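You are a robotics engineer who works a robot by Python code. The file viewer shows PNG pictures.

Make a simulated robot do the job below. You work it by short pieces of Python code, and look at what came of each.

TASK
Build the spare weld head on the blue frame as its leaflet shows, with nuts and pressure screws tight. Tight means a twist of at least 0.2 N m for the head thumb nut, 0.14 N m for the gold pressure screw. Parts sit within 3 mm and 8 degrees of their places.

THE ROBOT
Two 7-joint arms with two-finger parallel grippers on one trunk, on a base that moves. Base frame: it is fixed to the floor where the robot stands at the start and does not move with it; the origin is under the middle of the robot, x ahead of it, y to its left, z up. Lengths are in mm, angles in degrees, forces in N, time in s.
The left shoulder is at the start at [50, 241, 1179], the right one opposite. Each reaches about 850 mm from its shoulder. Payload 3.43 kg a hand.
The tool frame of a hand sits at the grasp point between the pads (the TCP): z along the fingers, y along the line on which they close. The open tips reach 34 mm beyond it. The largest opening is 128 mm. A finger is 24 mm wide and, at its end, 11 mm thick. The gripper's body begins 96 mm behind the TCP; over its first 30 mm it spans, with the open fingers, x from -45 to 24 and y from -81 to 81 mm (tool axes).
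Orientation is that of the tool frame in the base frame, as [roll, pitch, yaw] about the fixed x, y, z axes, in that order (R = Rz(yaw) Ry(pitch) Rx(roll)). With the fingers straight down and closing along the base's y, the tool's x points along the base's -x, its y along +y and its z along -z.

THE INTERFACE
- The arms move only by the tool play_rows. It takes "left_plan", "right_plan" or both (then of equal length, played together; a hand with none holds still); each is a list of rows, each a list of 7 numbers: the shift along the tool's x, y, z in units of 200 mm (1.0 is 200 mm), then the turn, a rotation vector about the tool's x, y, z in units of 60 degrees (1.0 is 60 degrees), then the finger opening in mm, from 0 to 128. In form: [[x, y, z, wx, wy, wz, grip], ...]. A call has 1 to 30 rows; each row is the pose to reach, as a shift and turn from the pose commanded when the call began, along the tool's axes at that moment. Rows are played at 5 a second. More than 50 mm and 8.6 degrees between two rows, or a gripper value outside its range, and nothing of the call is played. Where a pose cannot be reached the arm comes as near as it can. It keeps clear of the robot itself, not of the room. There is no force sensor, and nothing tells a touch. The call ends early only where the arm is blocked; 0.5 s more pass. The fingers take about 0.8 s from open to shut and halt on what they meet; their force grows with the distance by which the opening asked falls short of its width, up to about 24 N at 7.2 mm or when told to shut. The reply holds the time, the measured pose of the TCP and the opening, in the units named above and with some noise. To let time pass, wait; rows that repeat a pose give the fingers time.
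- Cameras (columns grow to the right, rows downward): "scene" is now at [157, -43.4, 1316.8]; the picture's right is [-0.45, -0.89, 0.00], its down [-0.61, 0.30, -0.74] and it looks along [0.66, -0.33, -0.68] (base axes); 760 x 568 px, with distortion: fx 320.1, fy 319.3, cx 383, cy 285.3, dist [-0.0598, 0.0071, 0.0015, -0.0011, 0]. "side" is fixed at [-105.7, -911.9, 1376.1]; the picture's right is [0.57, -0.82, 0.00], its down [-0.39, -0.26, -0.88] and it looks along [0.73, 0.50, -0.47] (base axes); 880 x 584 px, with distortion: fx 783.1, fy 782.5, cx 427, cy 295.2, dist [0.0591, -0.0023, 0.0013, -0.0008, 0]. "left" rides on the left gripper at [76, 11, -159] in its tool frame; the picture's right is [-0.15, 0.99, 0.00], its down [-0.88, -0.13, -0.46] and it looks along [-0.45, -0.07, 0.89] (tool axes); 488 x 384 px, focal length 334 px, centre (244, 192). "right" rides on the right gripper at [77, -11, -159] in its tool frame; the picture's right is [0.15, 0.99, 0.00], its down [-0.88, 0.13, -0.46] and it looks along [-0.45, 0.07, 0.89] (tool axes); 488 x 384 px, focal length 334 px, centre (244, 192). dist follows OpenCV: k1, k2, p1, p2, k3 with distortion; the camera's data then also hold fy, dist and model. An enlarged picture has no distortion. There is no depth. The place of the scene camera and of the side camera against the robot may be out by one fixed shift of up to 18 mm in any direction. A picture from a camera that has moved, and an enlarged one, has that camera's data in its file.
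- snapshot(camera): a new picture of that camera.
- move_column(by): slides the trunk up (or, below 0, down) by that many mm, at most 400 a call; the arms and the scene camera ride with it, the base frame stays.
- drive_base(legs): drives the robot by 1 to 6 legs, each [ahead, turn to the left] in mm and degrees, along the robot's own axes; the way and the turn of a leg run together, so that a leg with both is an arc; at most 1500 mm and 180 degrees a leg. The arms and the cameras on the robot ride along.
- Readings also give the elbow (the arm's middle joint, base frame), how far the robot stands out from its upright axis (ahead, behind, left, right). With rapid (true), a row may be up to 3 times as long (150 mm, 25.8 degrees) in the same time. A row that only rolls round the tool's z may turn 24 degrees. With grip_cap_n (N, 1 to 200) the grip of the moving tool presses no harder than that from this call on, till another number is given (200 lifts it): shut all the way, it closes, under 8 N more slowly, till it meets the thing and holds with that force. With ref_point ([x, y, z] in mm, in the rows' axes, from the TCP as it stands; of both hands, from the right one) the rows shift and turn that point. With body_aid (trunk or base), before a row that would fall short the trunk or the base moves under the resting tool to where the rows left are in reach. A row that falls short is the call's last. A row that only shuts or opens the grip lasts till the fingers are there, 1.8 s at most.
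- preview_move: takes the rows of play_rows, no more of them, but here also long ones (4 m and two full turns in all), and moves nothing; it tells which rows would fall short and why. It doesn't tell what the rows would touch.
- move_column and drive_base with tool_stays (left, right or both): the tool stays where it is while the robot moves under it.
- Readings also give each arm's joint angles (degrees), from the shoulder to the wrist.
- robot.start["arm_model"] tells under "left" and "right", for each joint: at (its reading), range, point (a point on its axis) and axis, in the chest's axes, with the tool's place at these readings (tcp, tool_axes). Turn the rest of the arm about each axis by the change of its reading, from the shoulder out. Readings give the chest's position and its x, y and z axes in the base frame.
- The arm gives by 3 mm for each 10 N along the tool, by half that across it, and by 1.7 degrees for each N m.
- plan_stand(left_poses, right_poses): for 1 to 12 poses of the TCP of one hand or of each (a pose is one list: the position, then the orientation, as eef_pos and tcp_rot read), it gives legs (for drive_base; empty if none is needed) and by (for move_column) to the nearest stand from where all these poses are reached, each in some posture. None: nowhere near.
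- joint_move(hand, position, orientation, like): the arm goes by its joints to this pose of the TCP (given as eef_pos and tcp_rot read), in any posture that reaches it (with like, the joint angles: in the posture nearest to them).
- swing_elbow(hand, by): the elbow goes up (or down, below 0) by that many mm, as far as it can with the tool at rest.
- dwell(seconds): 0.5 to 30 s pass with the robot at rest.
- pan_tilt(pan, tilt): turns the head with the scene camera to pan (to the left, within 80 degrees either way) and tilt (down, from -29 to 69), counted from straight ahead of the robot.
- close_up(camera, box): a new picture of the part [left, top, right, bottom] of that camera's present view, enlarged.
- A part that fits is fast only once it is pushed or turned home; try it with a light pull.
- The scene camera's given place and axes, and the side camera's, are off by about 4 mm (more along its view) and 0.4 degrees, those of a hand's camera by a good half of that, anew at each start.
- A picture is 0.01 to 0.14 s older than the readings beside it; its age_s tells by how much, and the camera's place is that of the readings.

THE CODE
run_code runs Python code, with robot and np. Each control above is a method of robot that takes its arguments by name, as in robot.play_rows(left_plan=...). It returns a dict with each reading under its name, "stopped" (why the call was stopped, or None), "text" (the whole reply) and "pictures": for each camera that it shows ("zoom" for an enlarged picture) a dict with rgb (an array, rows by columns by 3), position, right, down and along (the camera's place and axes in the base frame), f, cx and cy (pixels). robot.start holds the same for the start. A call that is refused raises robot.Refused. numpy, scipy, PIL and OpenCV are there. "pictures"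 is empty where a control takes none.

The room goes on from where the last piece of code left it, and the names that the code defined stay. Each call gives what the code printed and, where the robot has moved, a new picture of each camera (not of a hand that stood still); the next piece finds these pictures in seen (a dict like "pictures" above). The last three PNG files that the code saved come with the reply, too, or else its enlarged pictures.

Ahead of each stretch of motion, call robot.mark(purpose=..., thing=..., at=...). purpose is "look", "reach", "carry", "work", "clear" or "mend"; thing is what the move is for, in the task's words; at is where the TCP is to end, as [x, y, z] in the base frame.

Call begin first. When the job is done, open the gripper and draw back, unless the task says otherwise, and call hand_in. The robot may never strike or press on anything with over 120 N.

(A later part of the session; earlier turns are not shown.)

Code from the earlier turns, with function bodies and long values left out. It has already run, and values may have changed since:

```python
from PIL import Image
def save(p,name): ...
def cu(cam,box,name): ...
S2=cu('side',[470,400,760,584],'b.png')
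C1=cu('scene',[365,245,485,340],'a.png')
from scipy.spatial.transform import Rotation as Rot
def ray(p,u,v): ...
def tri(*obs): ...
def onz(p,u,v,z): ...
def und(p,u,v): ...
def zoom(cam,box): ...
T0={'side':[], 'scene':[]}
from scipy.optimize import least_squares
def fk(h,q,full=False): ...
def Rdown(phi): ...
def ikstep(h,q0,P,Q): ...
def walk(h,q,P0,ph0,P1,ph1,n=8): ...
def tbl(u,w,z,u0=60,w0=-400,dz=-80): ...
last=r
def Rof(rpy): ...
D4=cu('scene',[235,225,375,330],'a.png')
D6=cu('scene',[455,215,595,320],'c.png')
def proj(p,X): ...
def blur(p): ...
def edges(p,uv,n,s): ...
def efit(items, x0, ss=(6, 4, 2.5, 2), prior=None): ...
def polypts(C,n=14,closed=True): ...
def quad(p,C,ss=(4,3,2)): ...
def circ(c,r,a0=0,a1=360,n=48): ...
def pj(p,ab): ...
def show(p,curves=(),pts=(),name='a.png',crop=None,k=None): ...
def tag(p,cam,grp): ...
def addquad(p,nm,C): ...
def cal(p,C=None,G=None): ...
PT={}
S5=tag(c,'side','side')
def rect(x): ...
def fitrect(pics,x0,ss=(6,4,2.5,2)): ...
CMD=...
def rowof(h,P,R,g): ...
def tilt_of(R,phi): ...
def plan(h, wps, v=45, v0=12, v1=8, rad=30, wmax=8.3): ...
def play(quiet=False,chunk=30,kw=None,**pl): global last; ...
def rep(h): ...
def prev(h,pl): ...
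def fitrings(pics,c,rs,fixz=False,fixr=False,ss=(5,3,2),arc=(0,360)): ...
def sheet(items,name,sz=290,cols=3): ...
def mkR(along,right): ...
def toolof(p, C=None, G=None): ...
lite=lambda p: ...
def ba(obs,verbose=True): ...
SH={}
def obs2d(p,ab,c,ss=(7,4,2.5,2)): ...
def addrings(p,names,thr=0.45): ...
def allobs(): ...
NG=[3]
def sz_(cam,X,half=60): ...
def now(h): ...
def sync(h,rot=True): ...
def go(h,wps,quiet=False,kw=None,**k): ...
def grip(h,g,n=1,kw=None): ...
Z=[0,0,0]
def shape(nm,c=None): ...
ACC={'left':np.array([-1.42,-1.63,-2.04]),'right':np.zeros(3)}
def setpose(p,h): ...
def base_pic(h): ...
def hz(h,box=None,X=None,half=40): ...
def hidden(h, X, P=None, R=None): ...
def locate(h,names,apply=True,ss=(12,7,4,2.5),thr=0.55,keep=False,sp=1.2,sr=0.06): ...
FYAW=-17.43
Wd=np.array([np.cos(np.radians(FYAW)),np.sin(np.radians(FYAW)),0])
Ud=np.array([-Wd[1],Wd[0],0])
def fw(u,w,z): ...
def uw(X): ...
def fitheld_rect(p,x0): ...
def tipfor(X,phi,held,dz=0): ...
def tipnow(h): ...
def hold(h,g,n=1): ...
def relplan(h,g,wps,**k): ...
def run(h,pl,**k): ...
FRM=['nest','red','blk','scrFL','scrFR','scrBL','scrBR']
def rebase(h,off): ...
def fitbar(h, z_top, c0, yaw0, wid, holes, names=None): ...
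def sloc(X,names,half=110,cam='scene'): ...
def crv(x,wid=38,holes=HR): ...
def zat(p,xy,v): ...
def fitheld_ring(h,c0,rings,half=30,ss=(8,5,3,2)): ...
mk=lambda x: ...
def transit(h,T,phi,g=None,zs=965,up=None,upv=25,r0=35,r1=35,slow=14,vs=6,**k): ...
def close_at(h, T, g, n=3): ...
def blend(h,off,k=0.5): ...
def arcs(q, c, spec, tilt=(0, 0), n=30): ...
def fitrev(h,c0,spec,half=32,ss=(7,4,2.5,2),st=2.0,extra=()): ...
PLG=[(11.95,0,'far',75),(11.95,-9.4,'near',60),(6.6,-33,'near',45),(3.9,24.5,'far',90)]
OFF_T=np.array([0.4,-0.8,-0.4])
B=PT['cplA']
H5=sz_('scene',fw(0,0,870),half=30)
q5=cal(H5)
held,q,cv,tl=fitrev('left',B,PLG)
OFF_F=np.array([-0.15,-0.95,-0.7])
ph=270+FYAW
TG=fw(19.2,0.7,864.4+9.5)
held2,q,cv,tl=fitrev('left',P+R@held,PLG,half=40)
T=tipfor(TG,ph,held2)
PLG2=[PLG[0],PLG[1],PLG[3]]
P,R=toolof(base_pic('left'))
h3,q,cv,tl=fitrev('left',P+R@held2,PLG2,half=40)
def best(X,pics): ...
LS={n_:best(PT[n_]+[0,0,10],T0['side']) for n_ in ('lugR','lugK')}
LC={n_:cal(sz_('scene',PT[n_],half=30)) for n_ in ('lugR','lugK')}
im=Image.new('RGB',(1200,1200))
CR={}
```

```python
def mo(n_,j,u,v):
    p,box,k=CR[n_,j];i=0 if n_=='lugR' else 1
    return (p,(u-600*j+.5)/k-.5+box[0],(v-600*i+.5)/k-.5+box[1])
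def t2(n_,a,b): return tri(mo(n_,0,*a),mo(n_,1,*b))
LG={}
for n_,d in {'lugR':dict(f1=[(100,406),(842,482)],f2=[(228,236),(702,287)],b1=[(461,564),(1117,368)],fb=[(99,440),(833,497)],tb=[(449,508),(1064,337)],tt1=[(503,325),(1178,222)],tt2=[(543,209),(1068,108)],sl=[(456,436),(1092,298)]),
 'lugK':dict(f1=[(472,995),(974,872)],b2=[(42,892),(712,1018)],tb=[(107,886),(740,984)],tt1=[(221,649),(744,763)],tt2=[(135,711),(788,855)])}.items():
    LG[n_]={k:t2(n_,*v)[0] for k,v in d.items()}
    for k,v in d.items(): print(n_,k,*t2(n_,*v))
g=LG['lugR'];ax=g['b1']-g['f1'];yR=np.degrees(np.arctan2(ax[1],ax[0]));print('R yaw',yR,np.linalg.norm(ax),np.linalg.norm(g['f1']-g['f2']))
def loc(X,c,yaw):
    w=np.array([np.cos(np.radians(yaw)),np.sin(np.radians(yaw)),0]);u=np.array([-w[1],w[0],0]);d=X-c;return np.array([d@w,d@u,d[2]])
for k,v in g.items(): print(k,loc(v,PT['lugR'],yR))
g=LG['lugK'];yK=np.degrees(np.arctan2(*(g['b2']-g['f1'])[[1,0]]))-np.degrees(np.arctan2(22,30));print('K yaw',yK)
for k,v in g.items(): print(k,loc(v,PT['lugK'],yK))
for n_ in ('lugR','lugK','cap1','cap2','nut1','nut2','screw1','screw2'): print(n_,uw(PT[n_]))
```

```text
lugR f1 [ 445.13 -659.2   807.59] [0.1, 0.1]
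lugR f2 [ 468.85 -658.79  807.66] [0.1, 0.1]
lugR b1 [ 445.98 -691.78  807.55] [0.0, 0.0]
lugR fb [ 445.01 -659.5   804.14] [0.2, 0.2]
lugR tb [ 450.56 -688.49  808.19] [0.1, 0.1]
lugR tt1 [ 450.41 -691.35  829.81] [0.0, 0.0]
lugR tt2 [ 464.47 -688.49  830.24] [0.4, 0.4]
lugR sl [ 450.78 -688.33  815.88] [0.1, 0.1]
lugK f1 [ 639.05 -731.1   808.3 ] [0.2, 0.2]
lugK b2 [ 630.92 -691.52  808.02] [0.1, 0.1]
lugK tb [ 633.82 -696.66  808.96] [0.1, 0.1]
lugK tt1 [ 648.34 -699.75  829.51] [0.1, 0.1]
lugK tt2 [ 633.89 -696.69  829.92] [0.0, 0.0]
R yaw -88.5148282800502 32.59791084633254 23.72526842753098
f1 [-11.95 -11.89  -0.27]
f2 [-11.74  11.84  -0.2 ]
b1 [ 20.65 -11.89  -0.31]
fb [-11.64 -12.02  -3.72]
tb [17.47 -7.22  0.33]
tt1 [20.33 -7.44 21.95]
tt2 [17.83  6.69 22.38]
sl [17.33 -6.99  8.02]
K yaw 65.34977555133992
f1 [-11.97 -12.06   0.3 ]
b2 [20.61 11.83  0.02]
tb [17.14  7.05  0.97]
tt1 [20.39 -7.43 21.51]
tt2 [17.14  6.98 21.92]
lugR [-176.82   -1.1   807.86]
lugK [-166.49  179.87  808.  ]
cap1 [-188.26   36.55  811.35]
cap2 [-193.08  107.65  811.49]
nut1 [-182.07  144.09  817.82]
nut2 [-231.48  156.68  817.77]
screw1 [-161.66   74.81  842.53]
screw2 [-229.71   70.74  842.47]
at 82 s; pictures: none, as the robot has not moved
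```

```python
CH=np.array(last['chest position']);CA=np.array(last['chest axes']).T;CYAW=np.degrees(np.arctan2(CA[1,0],CA[0,0]))
def tochest(P,R): return CA.T@(np.array(P)-CH),CA.T@R
q0=np.array(last['right_joint angles'])
dR_=np.array([np.cos(np.radians(yR)),np.sin(np.radians(yR)),0]);GR=PT['lugR']+dR_*18.8
Ph=np.r_[GR[:2],1030.]
for seed in ([100,40,110,110,80,75,0],[100,40,110,110,-100,-75,150],[100,40,-70,110,80,75,0],[100,40,110,110,80,-75,120],[100,40,110,110,-80,-75,120]):
    for ph_ in (yR+180,):
        q,e=ikstep('right',np.array(seed,float),*tochest(Ph,Rdown(ph_)));el=fk('right',q,1)[2][3]
        ex=np.array([CH+CA@(lambda P,R:P+R[:,2]*34)(*fk('right',q0+(q-q0)*s)) for s in np.linspace(0,1,11)])
        print(seed,ph_.round(),q,round(e,1),el,'min z',ex[:,2].min(),'u',[round(uw(a)[0]) for a in ex])
pl=plan('right',[dict(tip=[GR[0],GR[1],960],phi=yR+180,tilt=Z,g=26),dict(tip=[GR[0],GR[1],817]),dict(tip=[GR[0],GR[1],960]),dict(tip=fw(19,19,960),phi=162.6),dict(tip=fw(19,19,885))]);prev('right',pl)
```

```text
[100, 40, 110, 110, 80, 75, 0] 91.0 [150.64 -23.   147.   124.95  67.02  53.62 172.  ] 62.5 [ 206.61 -129.91  244.22] min z 898.3680196653671 u [-282, -203, -165, -204, -318, -463, -574, -599, -522, -372, -206]
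[100, 40, 110, 110, -100, -75, 150] 91.0 [150.64 -23.   147.   124.95  67.01  53.62 172.  ] 62.5 [ 206.61 -129.91  244.22] min z 898.3739302758662 u [-282, -203, -165, -204, -318, -463, -574, -599, -522, -372, -206]
[100, 40, -70, 110, 80, 75, 0] 91.0 [ 116.32   56.47 -105.79  112.32  -74.4    90.6   -55.84] 0.0 [ 220.3  -488.91   78.25] min z 995.9956302941903 u [-282, -292, -298, -282, -232, -152, -64, -1, 3, -67, -195]
[100, 40, 110, 110, 80, -75, 120] 91.0 [150.64 -23.   147.   124.95  67.02  53.62 172.  ] 62.5 [ 206.61 -129.91  244.22] min z 898.3716594854095 u [-282, -203, -165, -204, -318, -463, -574, -599, -522, -372, -206]
[100, 40, 110, 110, -80, -75, 120] 91.0 [150.64 -23.   147.   124.95  67.01  53.62 172.  ] 62.5 [ 206.61 -129.91  244.22] min z 898.3736774833188 u [-282, -203, -165, -204, -318, -463, -574, -599, -522, -372, -206]
25 rows; right hand would fall short: row 19, 20, 21, 22, 23, 24, 25 (row 19: the arm would meet the other arm; short by 6.0 mm and 2.0 degrees; the last pose is in reach with the trunk moved by -350.0 mm; with body_aid the robot looks for a place from which the rows are in reach)
at 82 s; pictures: scene, side
```

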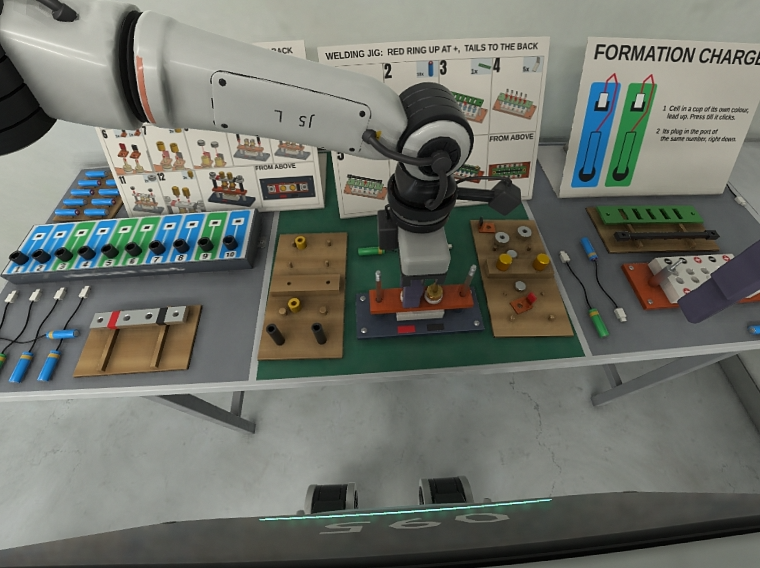

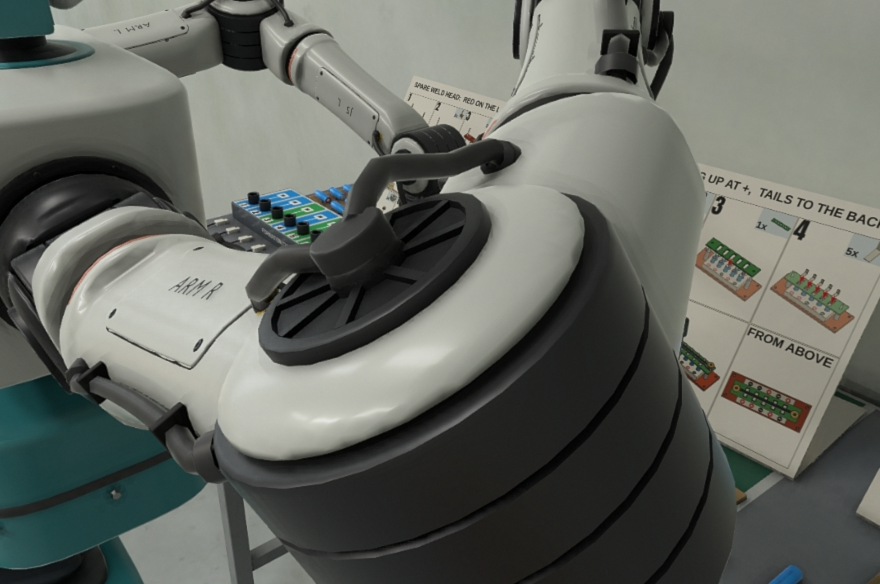

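```python
pg1=tri((cal(S5),14,406),(cal(D4),264,463),(cal(C1),239,340));print('peg near',pg1,uw(pg1[0])-uw(PT['slN']))
pg2=tri((cal(D4),319,98),(cal(C1),185,97));print('peg far',pg2,uw(pg2[0])-uw(PT['slF']))
print(onz(cal(D4),319,98,816),uw(onz(cal(D4),319,98,816))-uw(PT['slF']))
for seed in ([116,56,-106,112,106,-90,124],):
    q,e=ikstep('right',np.array(seed,float),*tochest(Ph,Rdown(yR+180)));print(q,e)
    for s in np.linspace(0,1,9):
        P,R=fk('right',q0+(q-q0)*s);print(uw(CH+CA@(P+R[:,2]*34)),R[:,2])
pp={}
for nm,a,b in [('p1',(210,180),(461,204)),('p2',(397,178),(611,311)),('p3',(264,423),(254,327)),('p4',(466,421),(400,450)),('p5',(304,550),(142,370)),('p6',(517,548),(286,501))]:
    pp[nm]=tri((cal(D6),*a),(cal(S2),*b));print(nm,uw(pp[nm][0]),pp[nm][1])
for nm,a,b in [('FL',(180,318),(278,218)),('FR',(530,315),(541,424))]: print('block',nm,uw(tri((cal(D6),*a),(cal(S2),*b))[0]))
print('block BR',uw(onz(cal(S2),608,385,824.5)))
```

```text
peg near (array([ 592.61, -288.89,  815.73]), [0.1, 0.3, 0.3]) [19.44 -9.66 -6.95]
peg far (array([ 730.97, -338.34,  815.43]), [0.5, 0.5]) [14.43 -0.36 -7.37]
[ 731.07 -338.24  816.  ] [14.56 -0.29 -6.79]
[ 116.5    56.44 -106.    112.33  105.67  -90.5   124.13] 0.00012564066313574442
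[-281.61 -137.8  1043.45] [ 0.  0. -1.]
[-276.42 -124.15 1031.53] [ 0.02  0.13 -0.99]
[-262.1  -107.18 1019.28] [ 0.03  0.24 -0.97]
[-240.92  -88.34 1008.75] [ 0.02  0.31 -0.95]
[-216.74  -69.45 1000.7 ] [-0.    0.35 -0.94]
[-194.61  -51.57  994.87] [-0.03  0.33 -0.94]
[-180.18  -34.28  990.99] [-0.04  0.27 -0.96]
[-178.81  -15.94  990.17] [-0.04  0.15 -0.99]
[-194.61    5.    995.99] [ 0.  0. -1.]
p1 [-164.08  125.23  811.68] [0.3, 0.3]
p2 [-232.23  120.61  812.6 ] [0.2, 0.2]
p3 [-158.52   25.1   805.95] [0.2, 0.2]
p4 [-226.62   20.83  806.23] [0.2, 0.2]
p5 [-155.26  -25.42  813.15] [0.4, 0.4]
p6 [-223.15  -29.44  812.94] [0.3, 0.3]
block FL [-134.74   60.63  819.23]
block FR [-254.45   53.41  819.32]
block BR [-259.79   79.01  824.5 ]
at 82 s; pictures: none, as the robot has not moved
```

```python
robot.mark(purpose='clear',thing='second brass plunger',at=[518,-485,899]);grip('left',34)
robot.mark(purpose='reach',thing='gold sleeve',at=[727,-352,851])
OFF_T=np.array([0.5,-0.6,-0.9]);rebase('left',OFF_T);B=PT['slF'];PHA=180+FYAW
t0=tipnow('left');p0=CMD['left']['phi']
go('left',[dict(d=[0,0,42],v=25,r=5),dict(tip=[t0[0],t0[1],965],phi=p0-8,r=30),dict(tip=[B[0],B[1],950],phi=PHA+15,g=29,r=50),dict(tip=[B[0],B[1],832],phi=PHA,v=30,r=4),dict(tip=[B[0],B[1],818],v=6)],v1=4)
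locate('left',['slF','slN','spA','spB','scrBL','scrFL'],thr=0.5)
held,q,cv=fitheld_ring('left',B,SH['slF']);show(q,[cv],name='b.png')
H4=sloc(fw(0,0,860),FRM,half=115);H5=sz_('scene',fw(0,0,880),half=30);q5=cal(H5);cvs=[]
for u in (19,-19):
    y,e=fitrings([q5],fw(u,0.6,873.9),[11.95],fixz=True,fixr=True,ss=(4,2.5,2));print('collar',uw(y[:3]),e);cvs.append(circ(y[:3],11.95)[0]);PT['col%d'%u]=y[:3];SH['col%d'%u]=[(11.95,0)]
    y,e=fitrings([q5],fw(u,0.5,899.4),[2.9],fixz=True,ss=(3,2,1.5));print('stem',uw(y[:3]),y[3],e);cvs.append(circ(y[:3],y[3])[0]);PT['stem%d'%u]=y[:3]
show(q5,cvs,name='c.png',crop=(200,130,560,420))
```

```text
left t 82.7 tip [ 518.12 -483.83  866.5 ] err [0.19 0.02 1.32] [-0.22 -0.04 -0.07] w 34.6 q [100.9, 2.9, -110.0, 91.0, -78.8, 70.5, -4.8] chest z 1179.3
left t 86.5 tip [ 727.43 -352.24  819.6 ] err [0.51 0.02 1.6 ] [-0.07  0.13  0.13] w 29.4 q [87.7, 22.3, -104.0, 68.0, -86.2, 75.4, -133.5] chest z 1181.6
locate left slF:0.98 | res [0.] | tip [ 727.33 -351.88  818.06] dP [0.34 0.33 0.06] dR [ 0. -0.  0.] sd [0.47 0.31 1.11] vs pure [ 0.84 -0.27 -0.84]
held [ 0.18 -0.42 29.27] e 0.76 at [ 727.03 -352.23  822.79]
sloc ['red', 'blk', 'scrFL', 'scrFR', 'scrBL'] [-0.04  0.04 -0.14  0.    0.    0.  ] 0.10721111531417984
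collar [ 18.64   0.81 873.9 ] 0.31482199895842
stem [ 19.27   0.47 899.4 ] 3.507248188585782 0.3170926226856188
collar [-19.44   0.15 873.9 ] 0.22266416741382622
stem [-19.01   0.34 899.4 ] 3.2158713239891883 0.36798562803510537
at 87 s; pictures: scene, left, side, b.png, c.png
```

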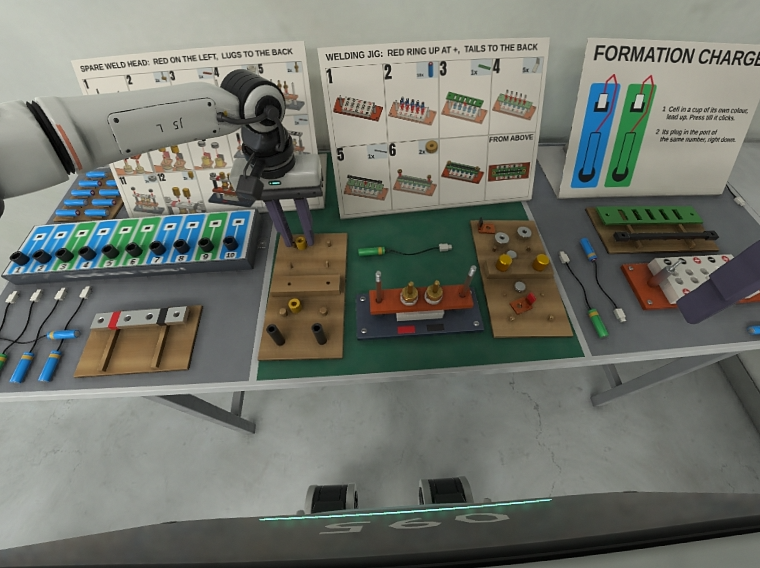

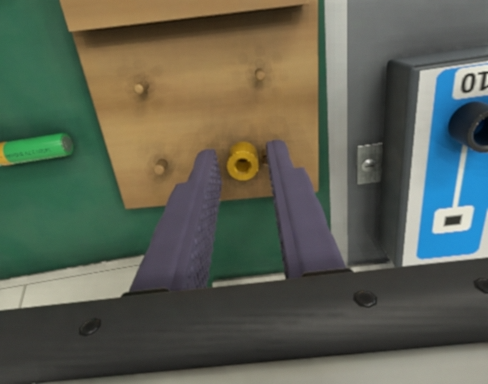

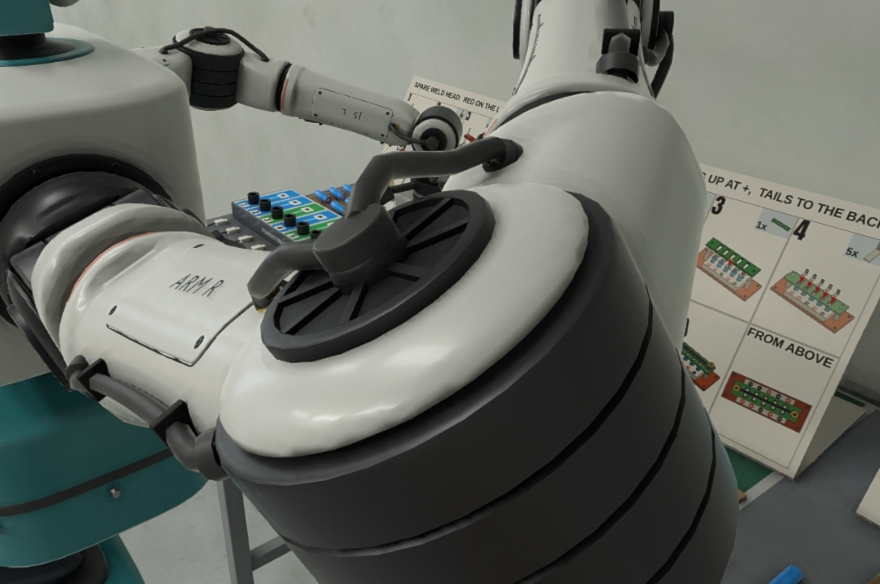

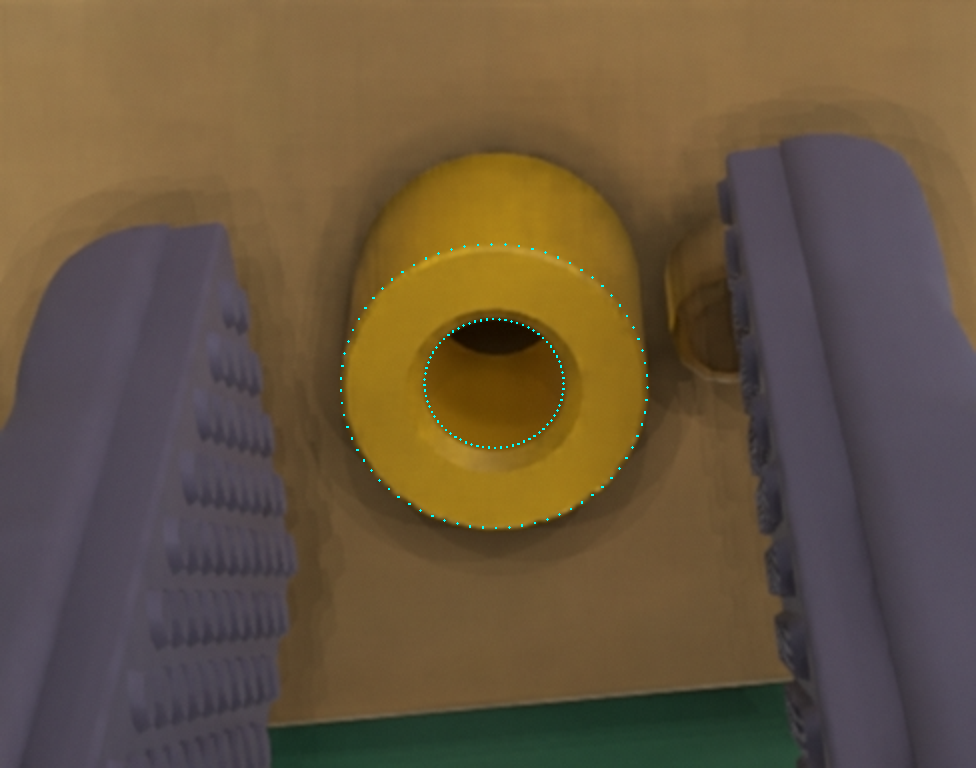

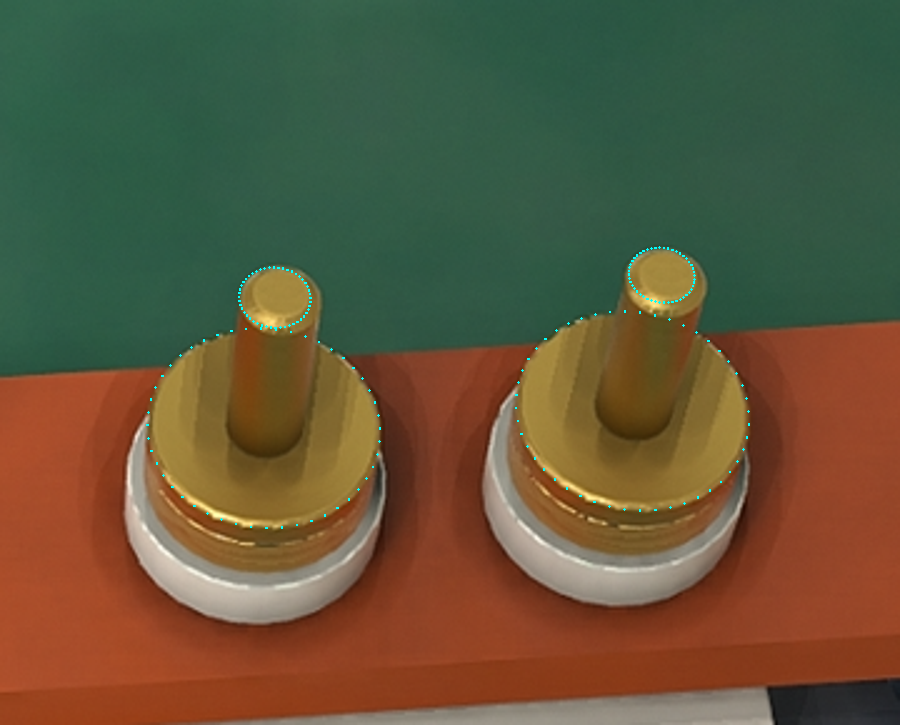

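```python
def rpy(R): return Rot.from_matrix(R).as_euler('xyz',degrees=True).tolist()
robot.mark(purpose='reach',thing='red lug',at=[458,-690,851])
last=robot.joint_move(hand='right',position=[GR[0],GR[1],1020.],orientation=rpy(Rdown(yR+180)),like=[112,56,-106,112,106,-88,124])
print(last['text'])
CMD['right']=dict(P=np.r_[GR[:2],1020.],R=Rdown(yR+180),phi=yR+180,g=128.);ACC['right']=np.zeros(3);NG[0]+=1
SH['lugR']=[(4.4,-0.4)];SH['lugK']=[(4.4,-0.4)]
RT=['cap1','cap2','nut1','nut2','screw1','screw2','scrFR','scrBR']
locate('right',RT+['red','blk','lugR','lugK'],keep=False,apply=False)
```

```text
time: 90.2
left_eef_pos: [727.3, -352.2, 853.7]
left_tcp_rot: [-179.9, -0.1, 162.7]
left_gripper_width: 29.4
left_joint angles: [89.0, 22.2, -105.7, 68.3, -84.7, 74.8, -133.5]
left_elbow: [580.7, -102.2, 1165.9]
right_eef_pos: [458.3, -688.5, 1019.6]
right_tcp_rot: [-180.0, 0.1, 91.7]
right_gripper_width: 128.0
right_joint angles: [112.1, 57.0, -102.0, 112.9, 103.4, -91.6, 124.8]
right_elbow: [202.3, -850.4, 1241.9]
trunk travel left (down, up): [-350.0, 51.0]
robot x, y, heading: [150.0, -316.8, -18.5]
stands out: [610.0, 280.0, 411.0, 556.0]
chest position: [147.6, -314.5, 1177.0]
chest axes: [[0.9494, -0.3141, 0.0001], [0.3141, 0.9494, 0.0], [-0.0001, 0.0, 1.0]]
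head pan, tilt: [-3.1, 58.1]
locate right cap1:0.94 cap2:0.75 nut1:0.73 screw1:0.96 screw2:0.92 scrBR:1.00 lugR:0.79 lugK:1.00 | res [0.02 0.09 0.12 0.22 0.01 0.37 0.14 0.1 ] | tip [ 458.42 -689.66  985.83] dP [ 0.59 -0.02 -0.17] dR [-0.04 -0.03  0.17] sd [0.32 0.35 0.26] vs pure [ 0.59 -0.02 -0.17]
at 90 s; pictures: scene, right, side, 351_zoom.png, 352_zoom.png, 353_zoom.png
```

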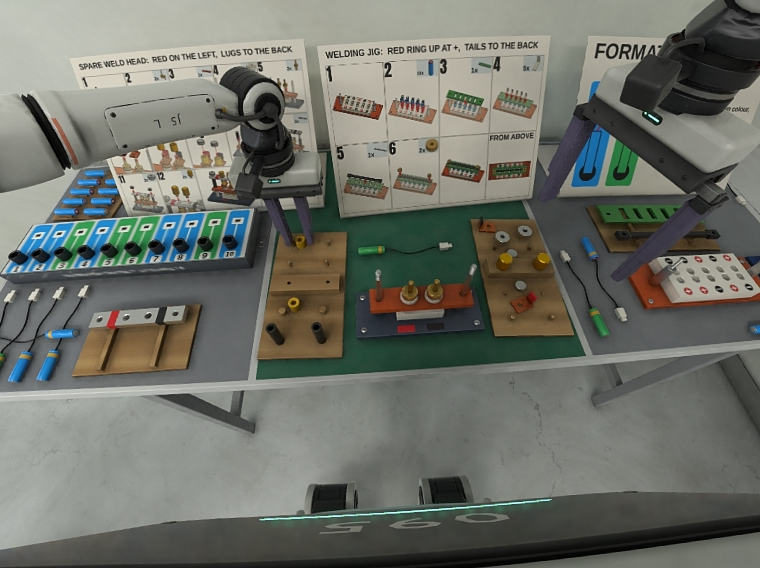

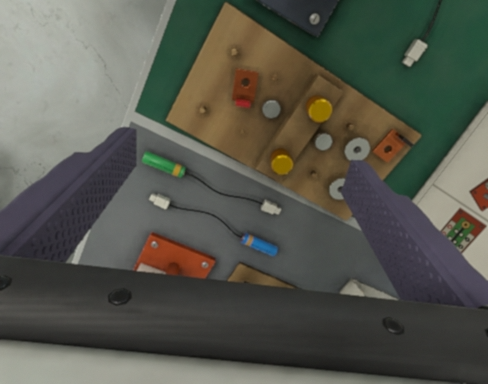

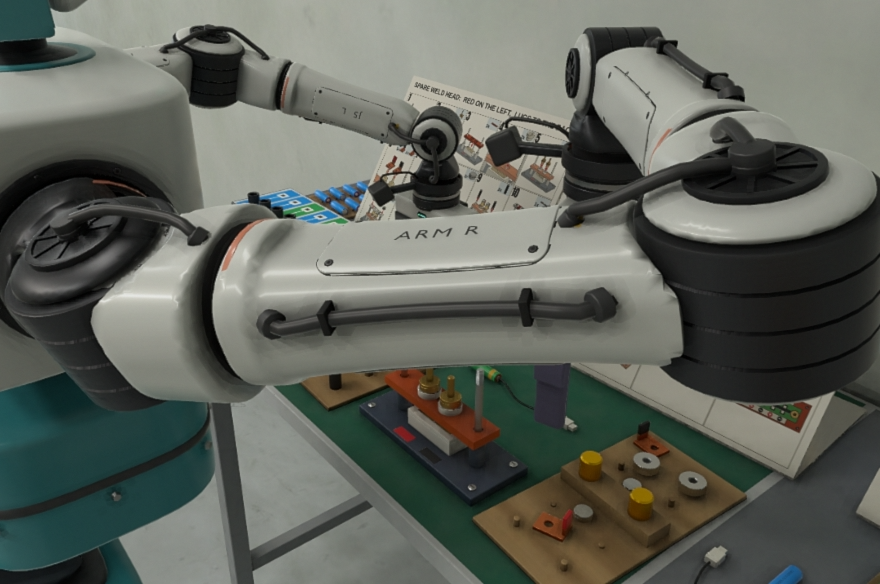

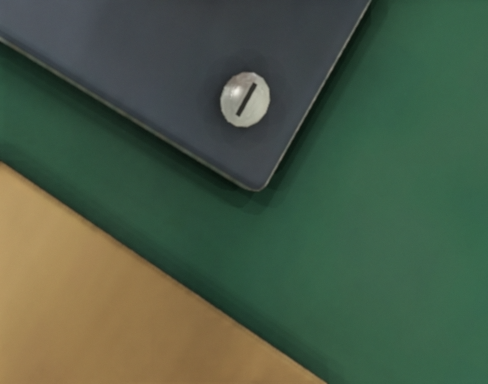

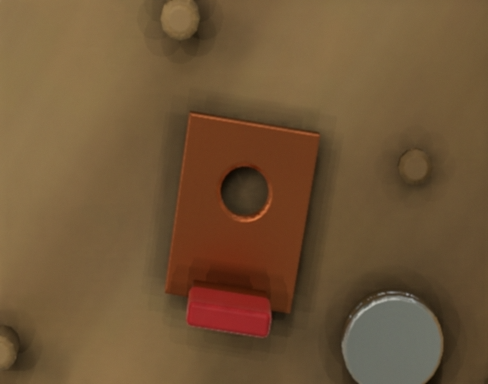

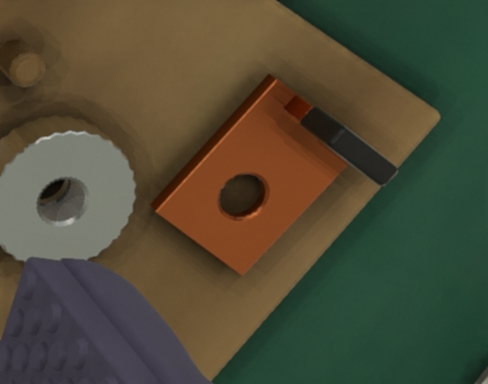

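```python
def lugcrv(x):
    # x: hole centre on the plate's top, yaw of the tab's direction, pitch
    ab=[polypts([[-12,12,-.2],[-12,-12,-.2],[20.6,-12,-.2],[20.6,12,-.2]],n=16),circ([0,0,-0.5],4.4,n=36),polypts([[20.55,7.2,21.6],[20.55,-7.2,21.6]],n=10,closed=False)]
    R=Rot.from_euler('yz',[x[4],x[3]],degrees=True).as_matrix()
    return np.concatenate([a for a,b in ab])@R.T+x[:3],np.concatenate([b for a,b in ab])@R.T+x[:3]
def fitlug(h,c0,yaw,half=35,ss=(8,5,3,2)):
    p=hz(h,X=np.array(c0)+[0,0,6],half=half);q=cal(p);P,R=toolof(p);x0=np.r_[c0,yaw,0];a=lugcrv(x0)[0]
    ok=~hidden(h,a);ok[32:48]&=False
    x,e=efit([(q,lambda x:(proj(q,lugcrv(x)[0][ok]),proj(q,lugcrv(x)[1][ok])))],x0,ss,prior=lambda x:np.array([(x[2]-c0[2])*20,x[4]/1.5]))
    held=R.T@(x[:3]-P);ph=np.degrees(np.arctan2(R[1,0],R[0,0]));dy=(x[3]+180-ph+180)%360-180
    print('lug',x,'held',held,'dyaw',round(dy,2),'e',round(e,2),'uw',uw(x[:3]));return held,dy,q,lugcrv(x)[0][ok],x
h_,dy,q,cv,x=fitlug('right',PT['lugR'],yR,half=45);yR=x[3]
h_,dy,q2,cv2,xk=fitlug('right',PT['lugK'],yK,half=45);yK=xk[3]
GR=PT['lugR']+np.array([np.cos(np.radians(yR)),np.sin(np.radians(yR)),0])*17.5
rebase('right',[0.5,0,-0.3])
go('right',[dict(tip=[GR[0],GR[1],880],phi=yR+180-0.15,g=27,v=32,r=5),dict(tip=[GR[0],GR[1],832],v=25,r=4),dict(tip=[GR[0],GR[1],817],v=6)],v1=4)
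locate('right',RT+['lugR'],sr=0.1)
held,dy,q,cv,x=fitlug('right',PT['lugR'],yR);show(q,[cv],name='a.png')
```

```text
lug [ 457.22 -670.67  807.87  -89.02    1.49] held [ 19.13  -0.73 211.95] dyaw -0.68 e 0.41 uw [-176.69   -1.25  807.87]
lug [ 633.11 -715.3   808.     65.46    0.66] held [-30.57 173.79 211.93] dyaw 153.8 e 0.3 uw [-166.59  179.93  808.  ]
right t 92.1 tip [ 457.72 -687.26  817.7 ] err [0.28 1.13 0.7 ] [-0.11  0.3   0.37] w 27.3 q [94.9, 54.8, -112.9, 112.3, 85.4, -71.8, 128.2] chest z 1175.4
locate right cap2:0.71 nut1:0.84 screw1:0.88 scrBR:1.00 lugR:0.88 | res [0.09 0.09 0.19 0.33 0.13] | tip [ 457.52 -687.55  815.91] dP [-0.05  0.82 -1.09] dR [-0.08  0.08  0.31] sd [0.29 0.3  0.25] vs pure [ 0.45  0.82 -1.39]
lug [ 457.21 -670.38  809.04  -88.87    0.95] held [17.19  0.04 40.85] dyaw -0.01 e 0.1 uw [-176.41   -1.34  809.04]
at 92 s; pictures: scene, right, side, a.png
```

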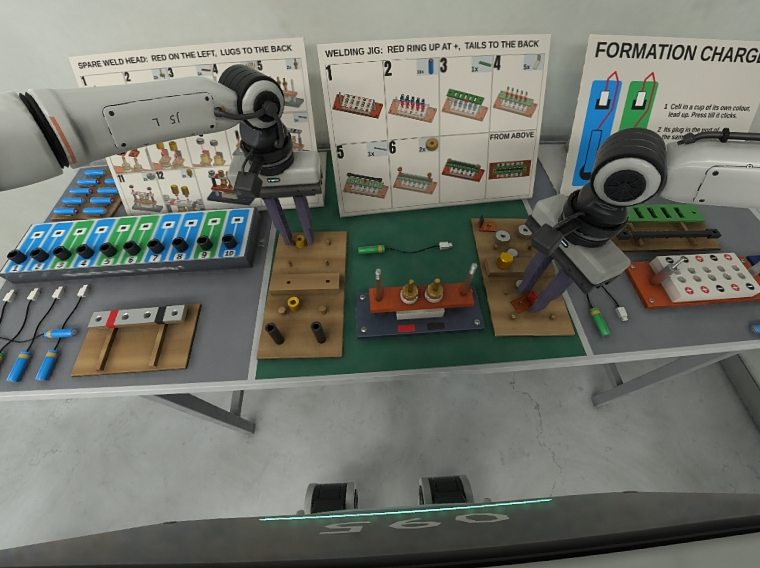

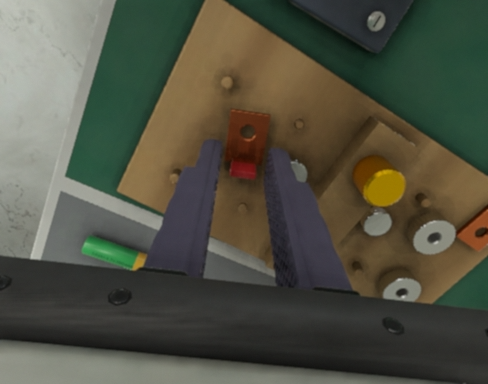

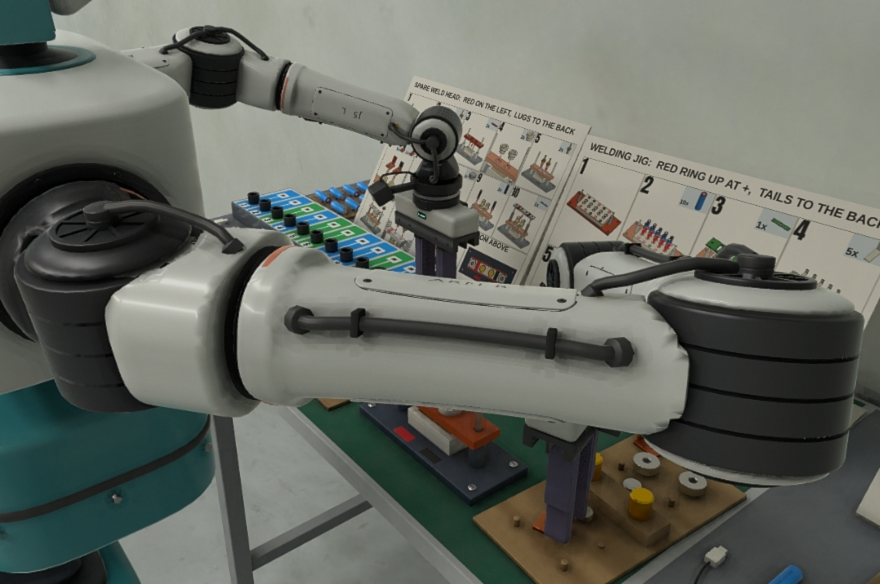

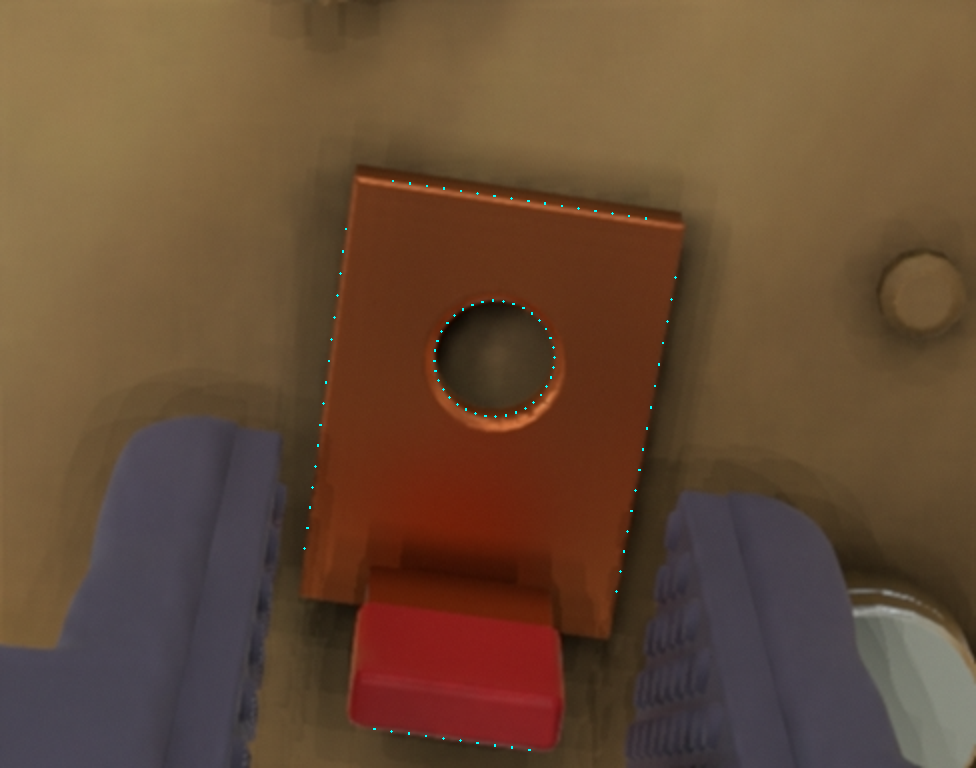

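```python
_efit=efit
def efit(items,x0,ss=(6,4,2.5,2),prior=None):
    pr=None if prior is None else (lambda y:np.repeat(prior(y),400)/20)
    x=np.array(x0,float)
    for s in ss:
        M=[]
        for p,fn in items:
            uv,uv2=fn(x);t=uv2-uv;t/=np.linalg.norm(t,axis=1)[:,None];n=np.stack([t[:,1],-t[:,0]],1)
            m,w=edges(p,uv,n,s);M.append((fn,m,n,w))
        f0=lambda y:np.concatenate([w*np.sum((fn(y)[0]-m)*n,1) for fn,m,n,w in M])
        o=least_squares((lambda y:np.r_[f0(y),pr(y)]) if pr else f0,x,loss='cauchy',f_scale=max(0.5,s/4));x=o.x
    return x,float(np.median(np.abs(f0(x))))
def syncyaw(h,d):
    c=CMD[h];c['R']=Rot.from_euler('z',d,degrees=True).as_matrix()@c['R'];c['phi']+=d
syncyaw('right',0.33)
grip('right',6)
locate('right',RT,apply=False,sr=0.1)
held,dy,q,cv,x=fitlug('right',PT['lugR'],yR);show(q,[cv],name='b.png');assert 11<last['right_gripper_width']<16
robot.mark(purpose='carry',thing='red lug',at=[534,-490,920])
ZC=874.2;OFF_R=np.array([0.4,0.4,-0.9]);rebase('right',OFF_R)
TG=np.r_[PT['col19'][:2],ZC+3.7];ph=PHA-dy;T=tipfor(TG,ph,held)
t0=tipnow('right');p0=CMD['right']['phi']
go('right',[dict(d=[0,0,25],v=14,r=5),dict(tip=[t0[0],t0[1],968],phi=p0+15,r=45),dict(tip=[T[0],T[1],968],phi=ph,r=25),dict(tip=T+[0,0,41],v=25,r=4),dict(tip=T+[0,0,29],v=6)],v1=4)
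locate('right',['red','blk','scrFL','scrFR','scrBL','scrBR','col-19'],sr=0.1)
P,R=CMD['right']['P'],CMD['right']['R'];held2,dy2,q,cv,x=fitlug('right',P+R@held,FYAW,half=40)
show(q,[cv,circ(np.r_[PT['col19'][:2],899.3],3)[0],shape('col19')[0]],name='a.png')
```

```text
right t 92.9 tip [ 457.82 -687.32  817.9 ] err [0.43 0.31 1.99] [-0.2   0.3  -0.56] w 14.3 q [94.9, 54.9, -112.9, 112.3, 85.4, -71.8, 128.7] chest z 1175.4
locate right cap1:0.91 cap2:0.79 nut1:0.86 screw1:0.83 scrBR:1.00 | res [0.08 0.17 0.2  0.22 0.05] | tip [ 457.7  -687.88  816.15] dP [ 0.14 -0.36  0.24] dR [-0.03  0.03 -0.3 ] sd [0.28 0.31 0.26] vs pure [ 0.59  0.47 -1.15]
lug [ 457.19 -671.03  807.87  -88.51    0.84] held [16.86 -0.25 42.27] dyaw 0.62 e 0.29 uw [-177.05   -1.17  807.87]
right t 96.3 tip [ 534.2 -492.   915.8] err [ 0.4  -2.1   0.63] [ 0.   -0.   -0.25] w 14.3 q [99.6, 20.8, -100.2, 100.4, 97.9, -81.8, 78.3] chest z 1179.2
locate right red:1.00 blk:1.00 scrFL:1.00 scrFR:1.00 scrBL:0.15 scrBR:0.31 col-19:0.90 | res [0.05 0.12 0.09 0.1  0.27] | tip [ 534.41 -491.17  914.92] dP [ 0.53 -1.31 -0.25] dR [ 0.08 -0.14 -0.21] sd [0.42 0.38 0.23] vs pure [ 0.93 -0.91 -1.15]
lug [ 518.39 -486.21  906.65  -16.59    0.75] held [16.78 -0.33 42.24] dyaw 1.67 e 0.45 uw [ 17.62   1.86 906.65]
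at 96 s; pictures: scene, right, side, b.png, a.png
```

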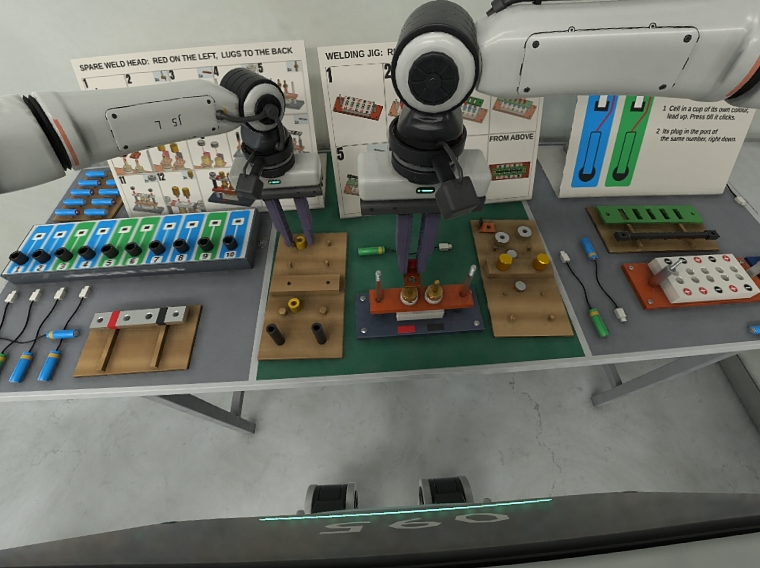

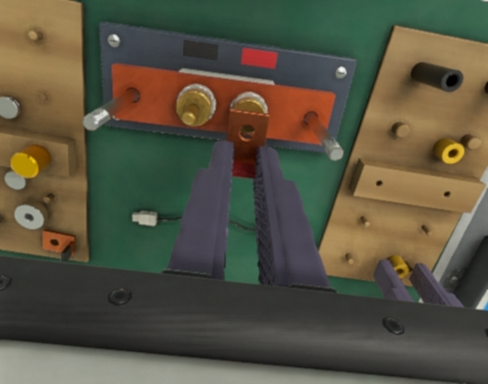

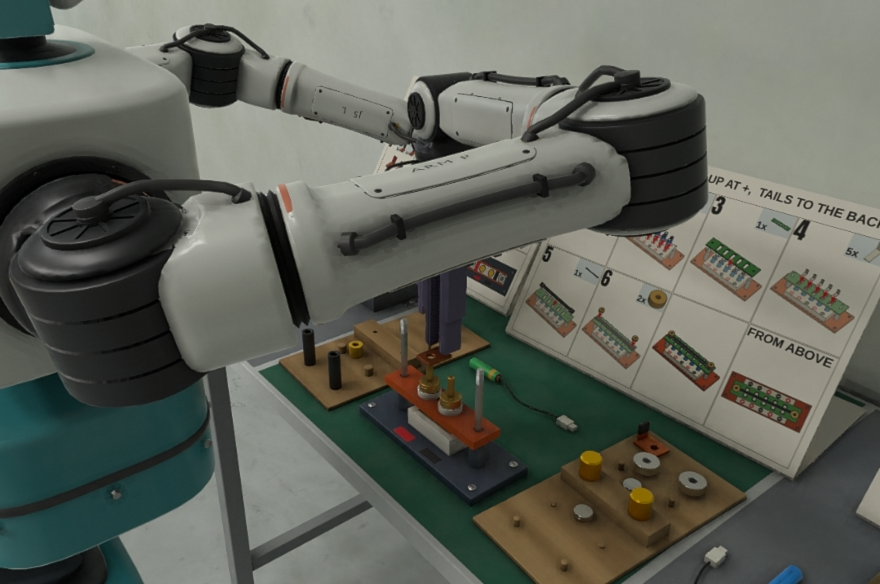

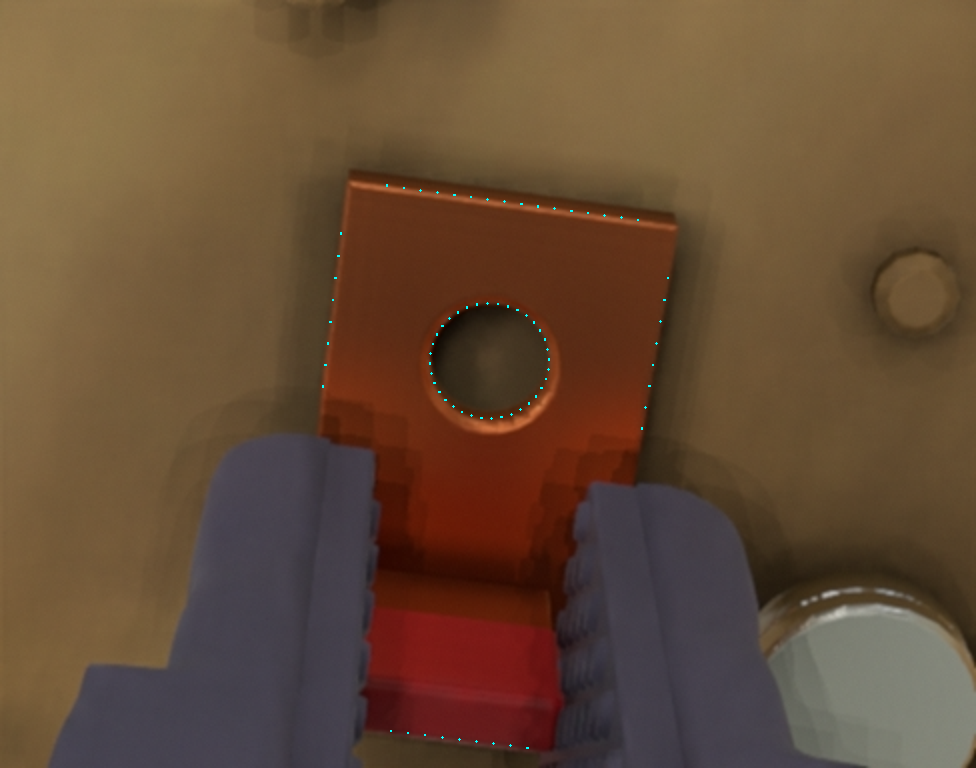

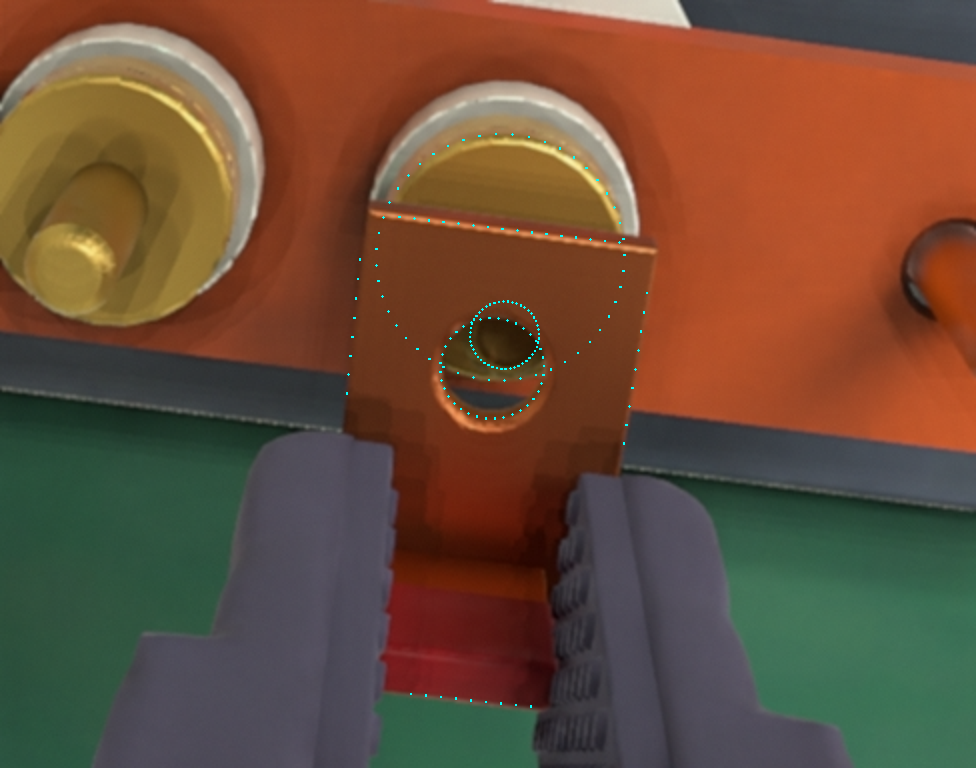

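```python
H4=sloc(fw(0,0,860),FRM,half=115);qc=cal(sz_('scene',fw(19,0,900),half=30));qd=cal(sz_('side',fw(10,0,895),half=30))
a0=lugcrv(x)[0];ok=np.ones(len(a0),bool);ok[32:48]=False;ok[-10:]=False
ok&=(a0-x[:3])@Wd<8
y,e=efit([(p,lambda y,p=p:(proj(p,lugcrv(y)[0][ok]),proj(p,lugcrv(y)[1][ok]))) for p in (qc,qd)],x,(5,3,2),prior=lambda y:np.array([y[4]/1.0]));print('fixed cams',uw(y[:3]),y[3:],e)
cvs=[]
for u in (19,-19):
    z,e=fitrings([qc,qd],PT['col%d'%u],[11.95],fixr=True,ss=(4,2.5,2));print('collar',uw(z[:3]),e);cvs.append(circ(z[:3],11.95)[0])
z,e=fitrings([qc,qd],fw(-19.4,0.2,899.3),[2.9],fixr=True,ss=(3,2,1.5));print('stem',uw(z[:3]),e);cvs.append(circ(z[:3],2.9)[0])
show(qc,[lugcrv(y)[0][ok]]+cvs,name='a.png',crop=(230,170,590,440));show(qd,[lugcrv(y)[0][ok]]+cvs,name='b.png')
```

```text
sloc ['red', 'blk', 'scrFL', 'scrFR', 'scrBL'] [-0.05 -0.03 -0.11 -0.    0.    0.  ] 0.1028694286839263
fixed cams [ 17.38   1.63 907.19] [-17.97  -0.3 ] 0.1978755453080004
collar [ 18.65   1.04 873.66] 0.1536295337737429
collar [-19.46   0.43 873.56] 0.20421839739324704
stem [-19.49   0.46 899.39] 0.4916497341910117
at 96 s; pictures: a.png, b.png
```

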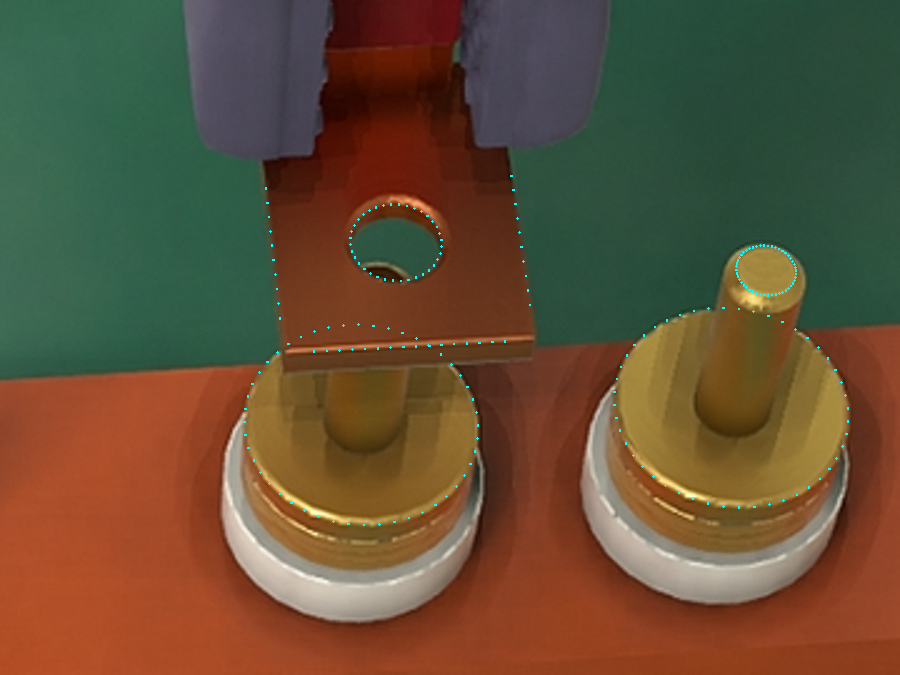

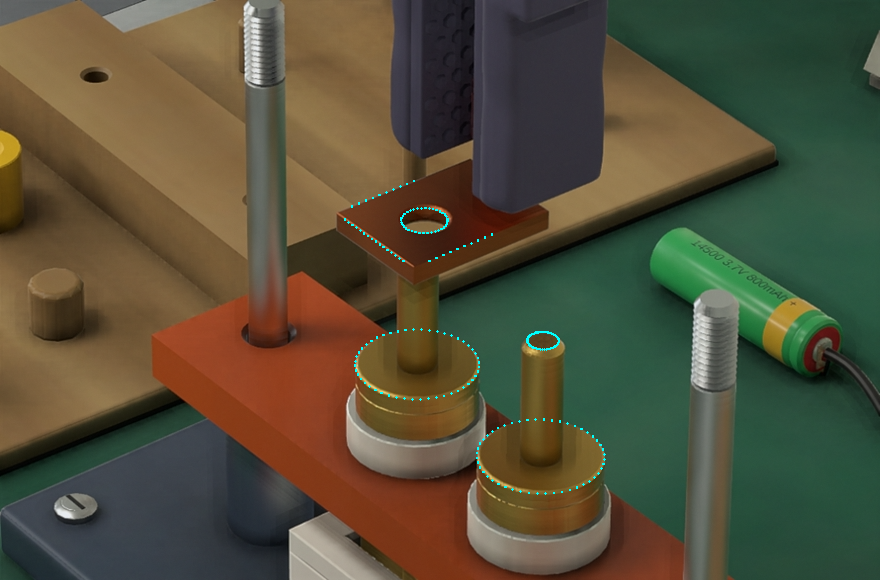

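```python
PT['col19']=fw(18.65,1.04,873.65);PT['col-19']=fw(-19.46,0.43,873.6)
t0=tipnow('right')+Ud*1.1-Wd*0.65;ph=CMD['right']['phi']+0.3
go('right',[dict(tip=t0+[0,0,-2],phi=ph,v=2,r=0.5),dict(tip=t0+[0,0,-10],v=3,r=1),dict(tip=t0+[0,0,-29.1],v=6)],v0=2,v1=3)
def lugfixed(c0,yaw=FYAW):
    H4=sloc(fw(0,0,860),FRM,half=115);qc=cal(sz_('scene',c0,half=30));qd=cal(sz_('side',c0,half=35))
    x=np.r_[c0,yaw,0];a0=lugcrv(x)[0];ok=np.ones(len(a0),bool);ok[32:48]=False;ok[-10:]=False;ok&=(a0-x[:3])@Wd<8
    y,e=efit([(p,lambda y,p=p:(proj(p,lugcrv(y)[0][ok]),proj(p,lugcrv(y)[1][ok]))) for p in (qc,qd)],x,(6,4,3,2),prior=lambda y:np.array([y[4]/1.0]));print('fixed cams',uw(y[:3]),y[3:],e)
    show(qd,[lugcrv(y)[0][ok]],name='b.png');return y
y=lugfixed(np.r_[PT['col19'][:2],878])
locate('right',['red','blk','scrFL','scrFR','col-19'],sr=0.1,apply=False)
```

```text
right t 98.3 tip [ 534.74 -489.38  886.5 ] err [0.76 0.57 0.68] [ 0.03  0.1  -0.25] w 14.3 q [96.7, 20.2, -101.8, 100.2, 94.7, -79.5, 78.5] chest z 1179.3
sloc ['red', 'blk', 'scrFL', 'scrFR', 'scrBL'] [-0.02  0.02 -0.13  0.    0.    0.  ] 0.102351125402181
fixed cams [ 19.41   0.98 878.85] [-17.47  -0.4 ] 0.32741293323243126
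locate right red:1.00 blk:1.00 scrFL:1.00 scrFR:1.00 col-19:0.77 | res [0.01 0.11 0.06 0.07 0.09] | tip [ 534.16 -488.99  886.14] dP [0.09 0.92 0.32] dR [ 0.11 -0.07 -0.06] sd [0.35 0.33 0.2 ] vs pure [ 1.02  0.01 -0.83]
at 98 s; pictures: scene, right, side, b.png
```

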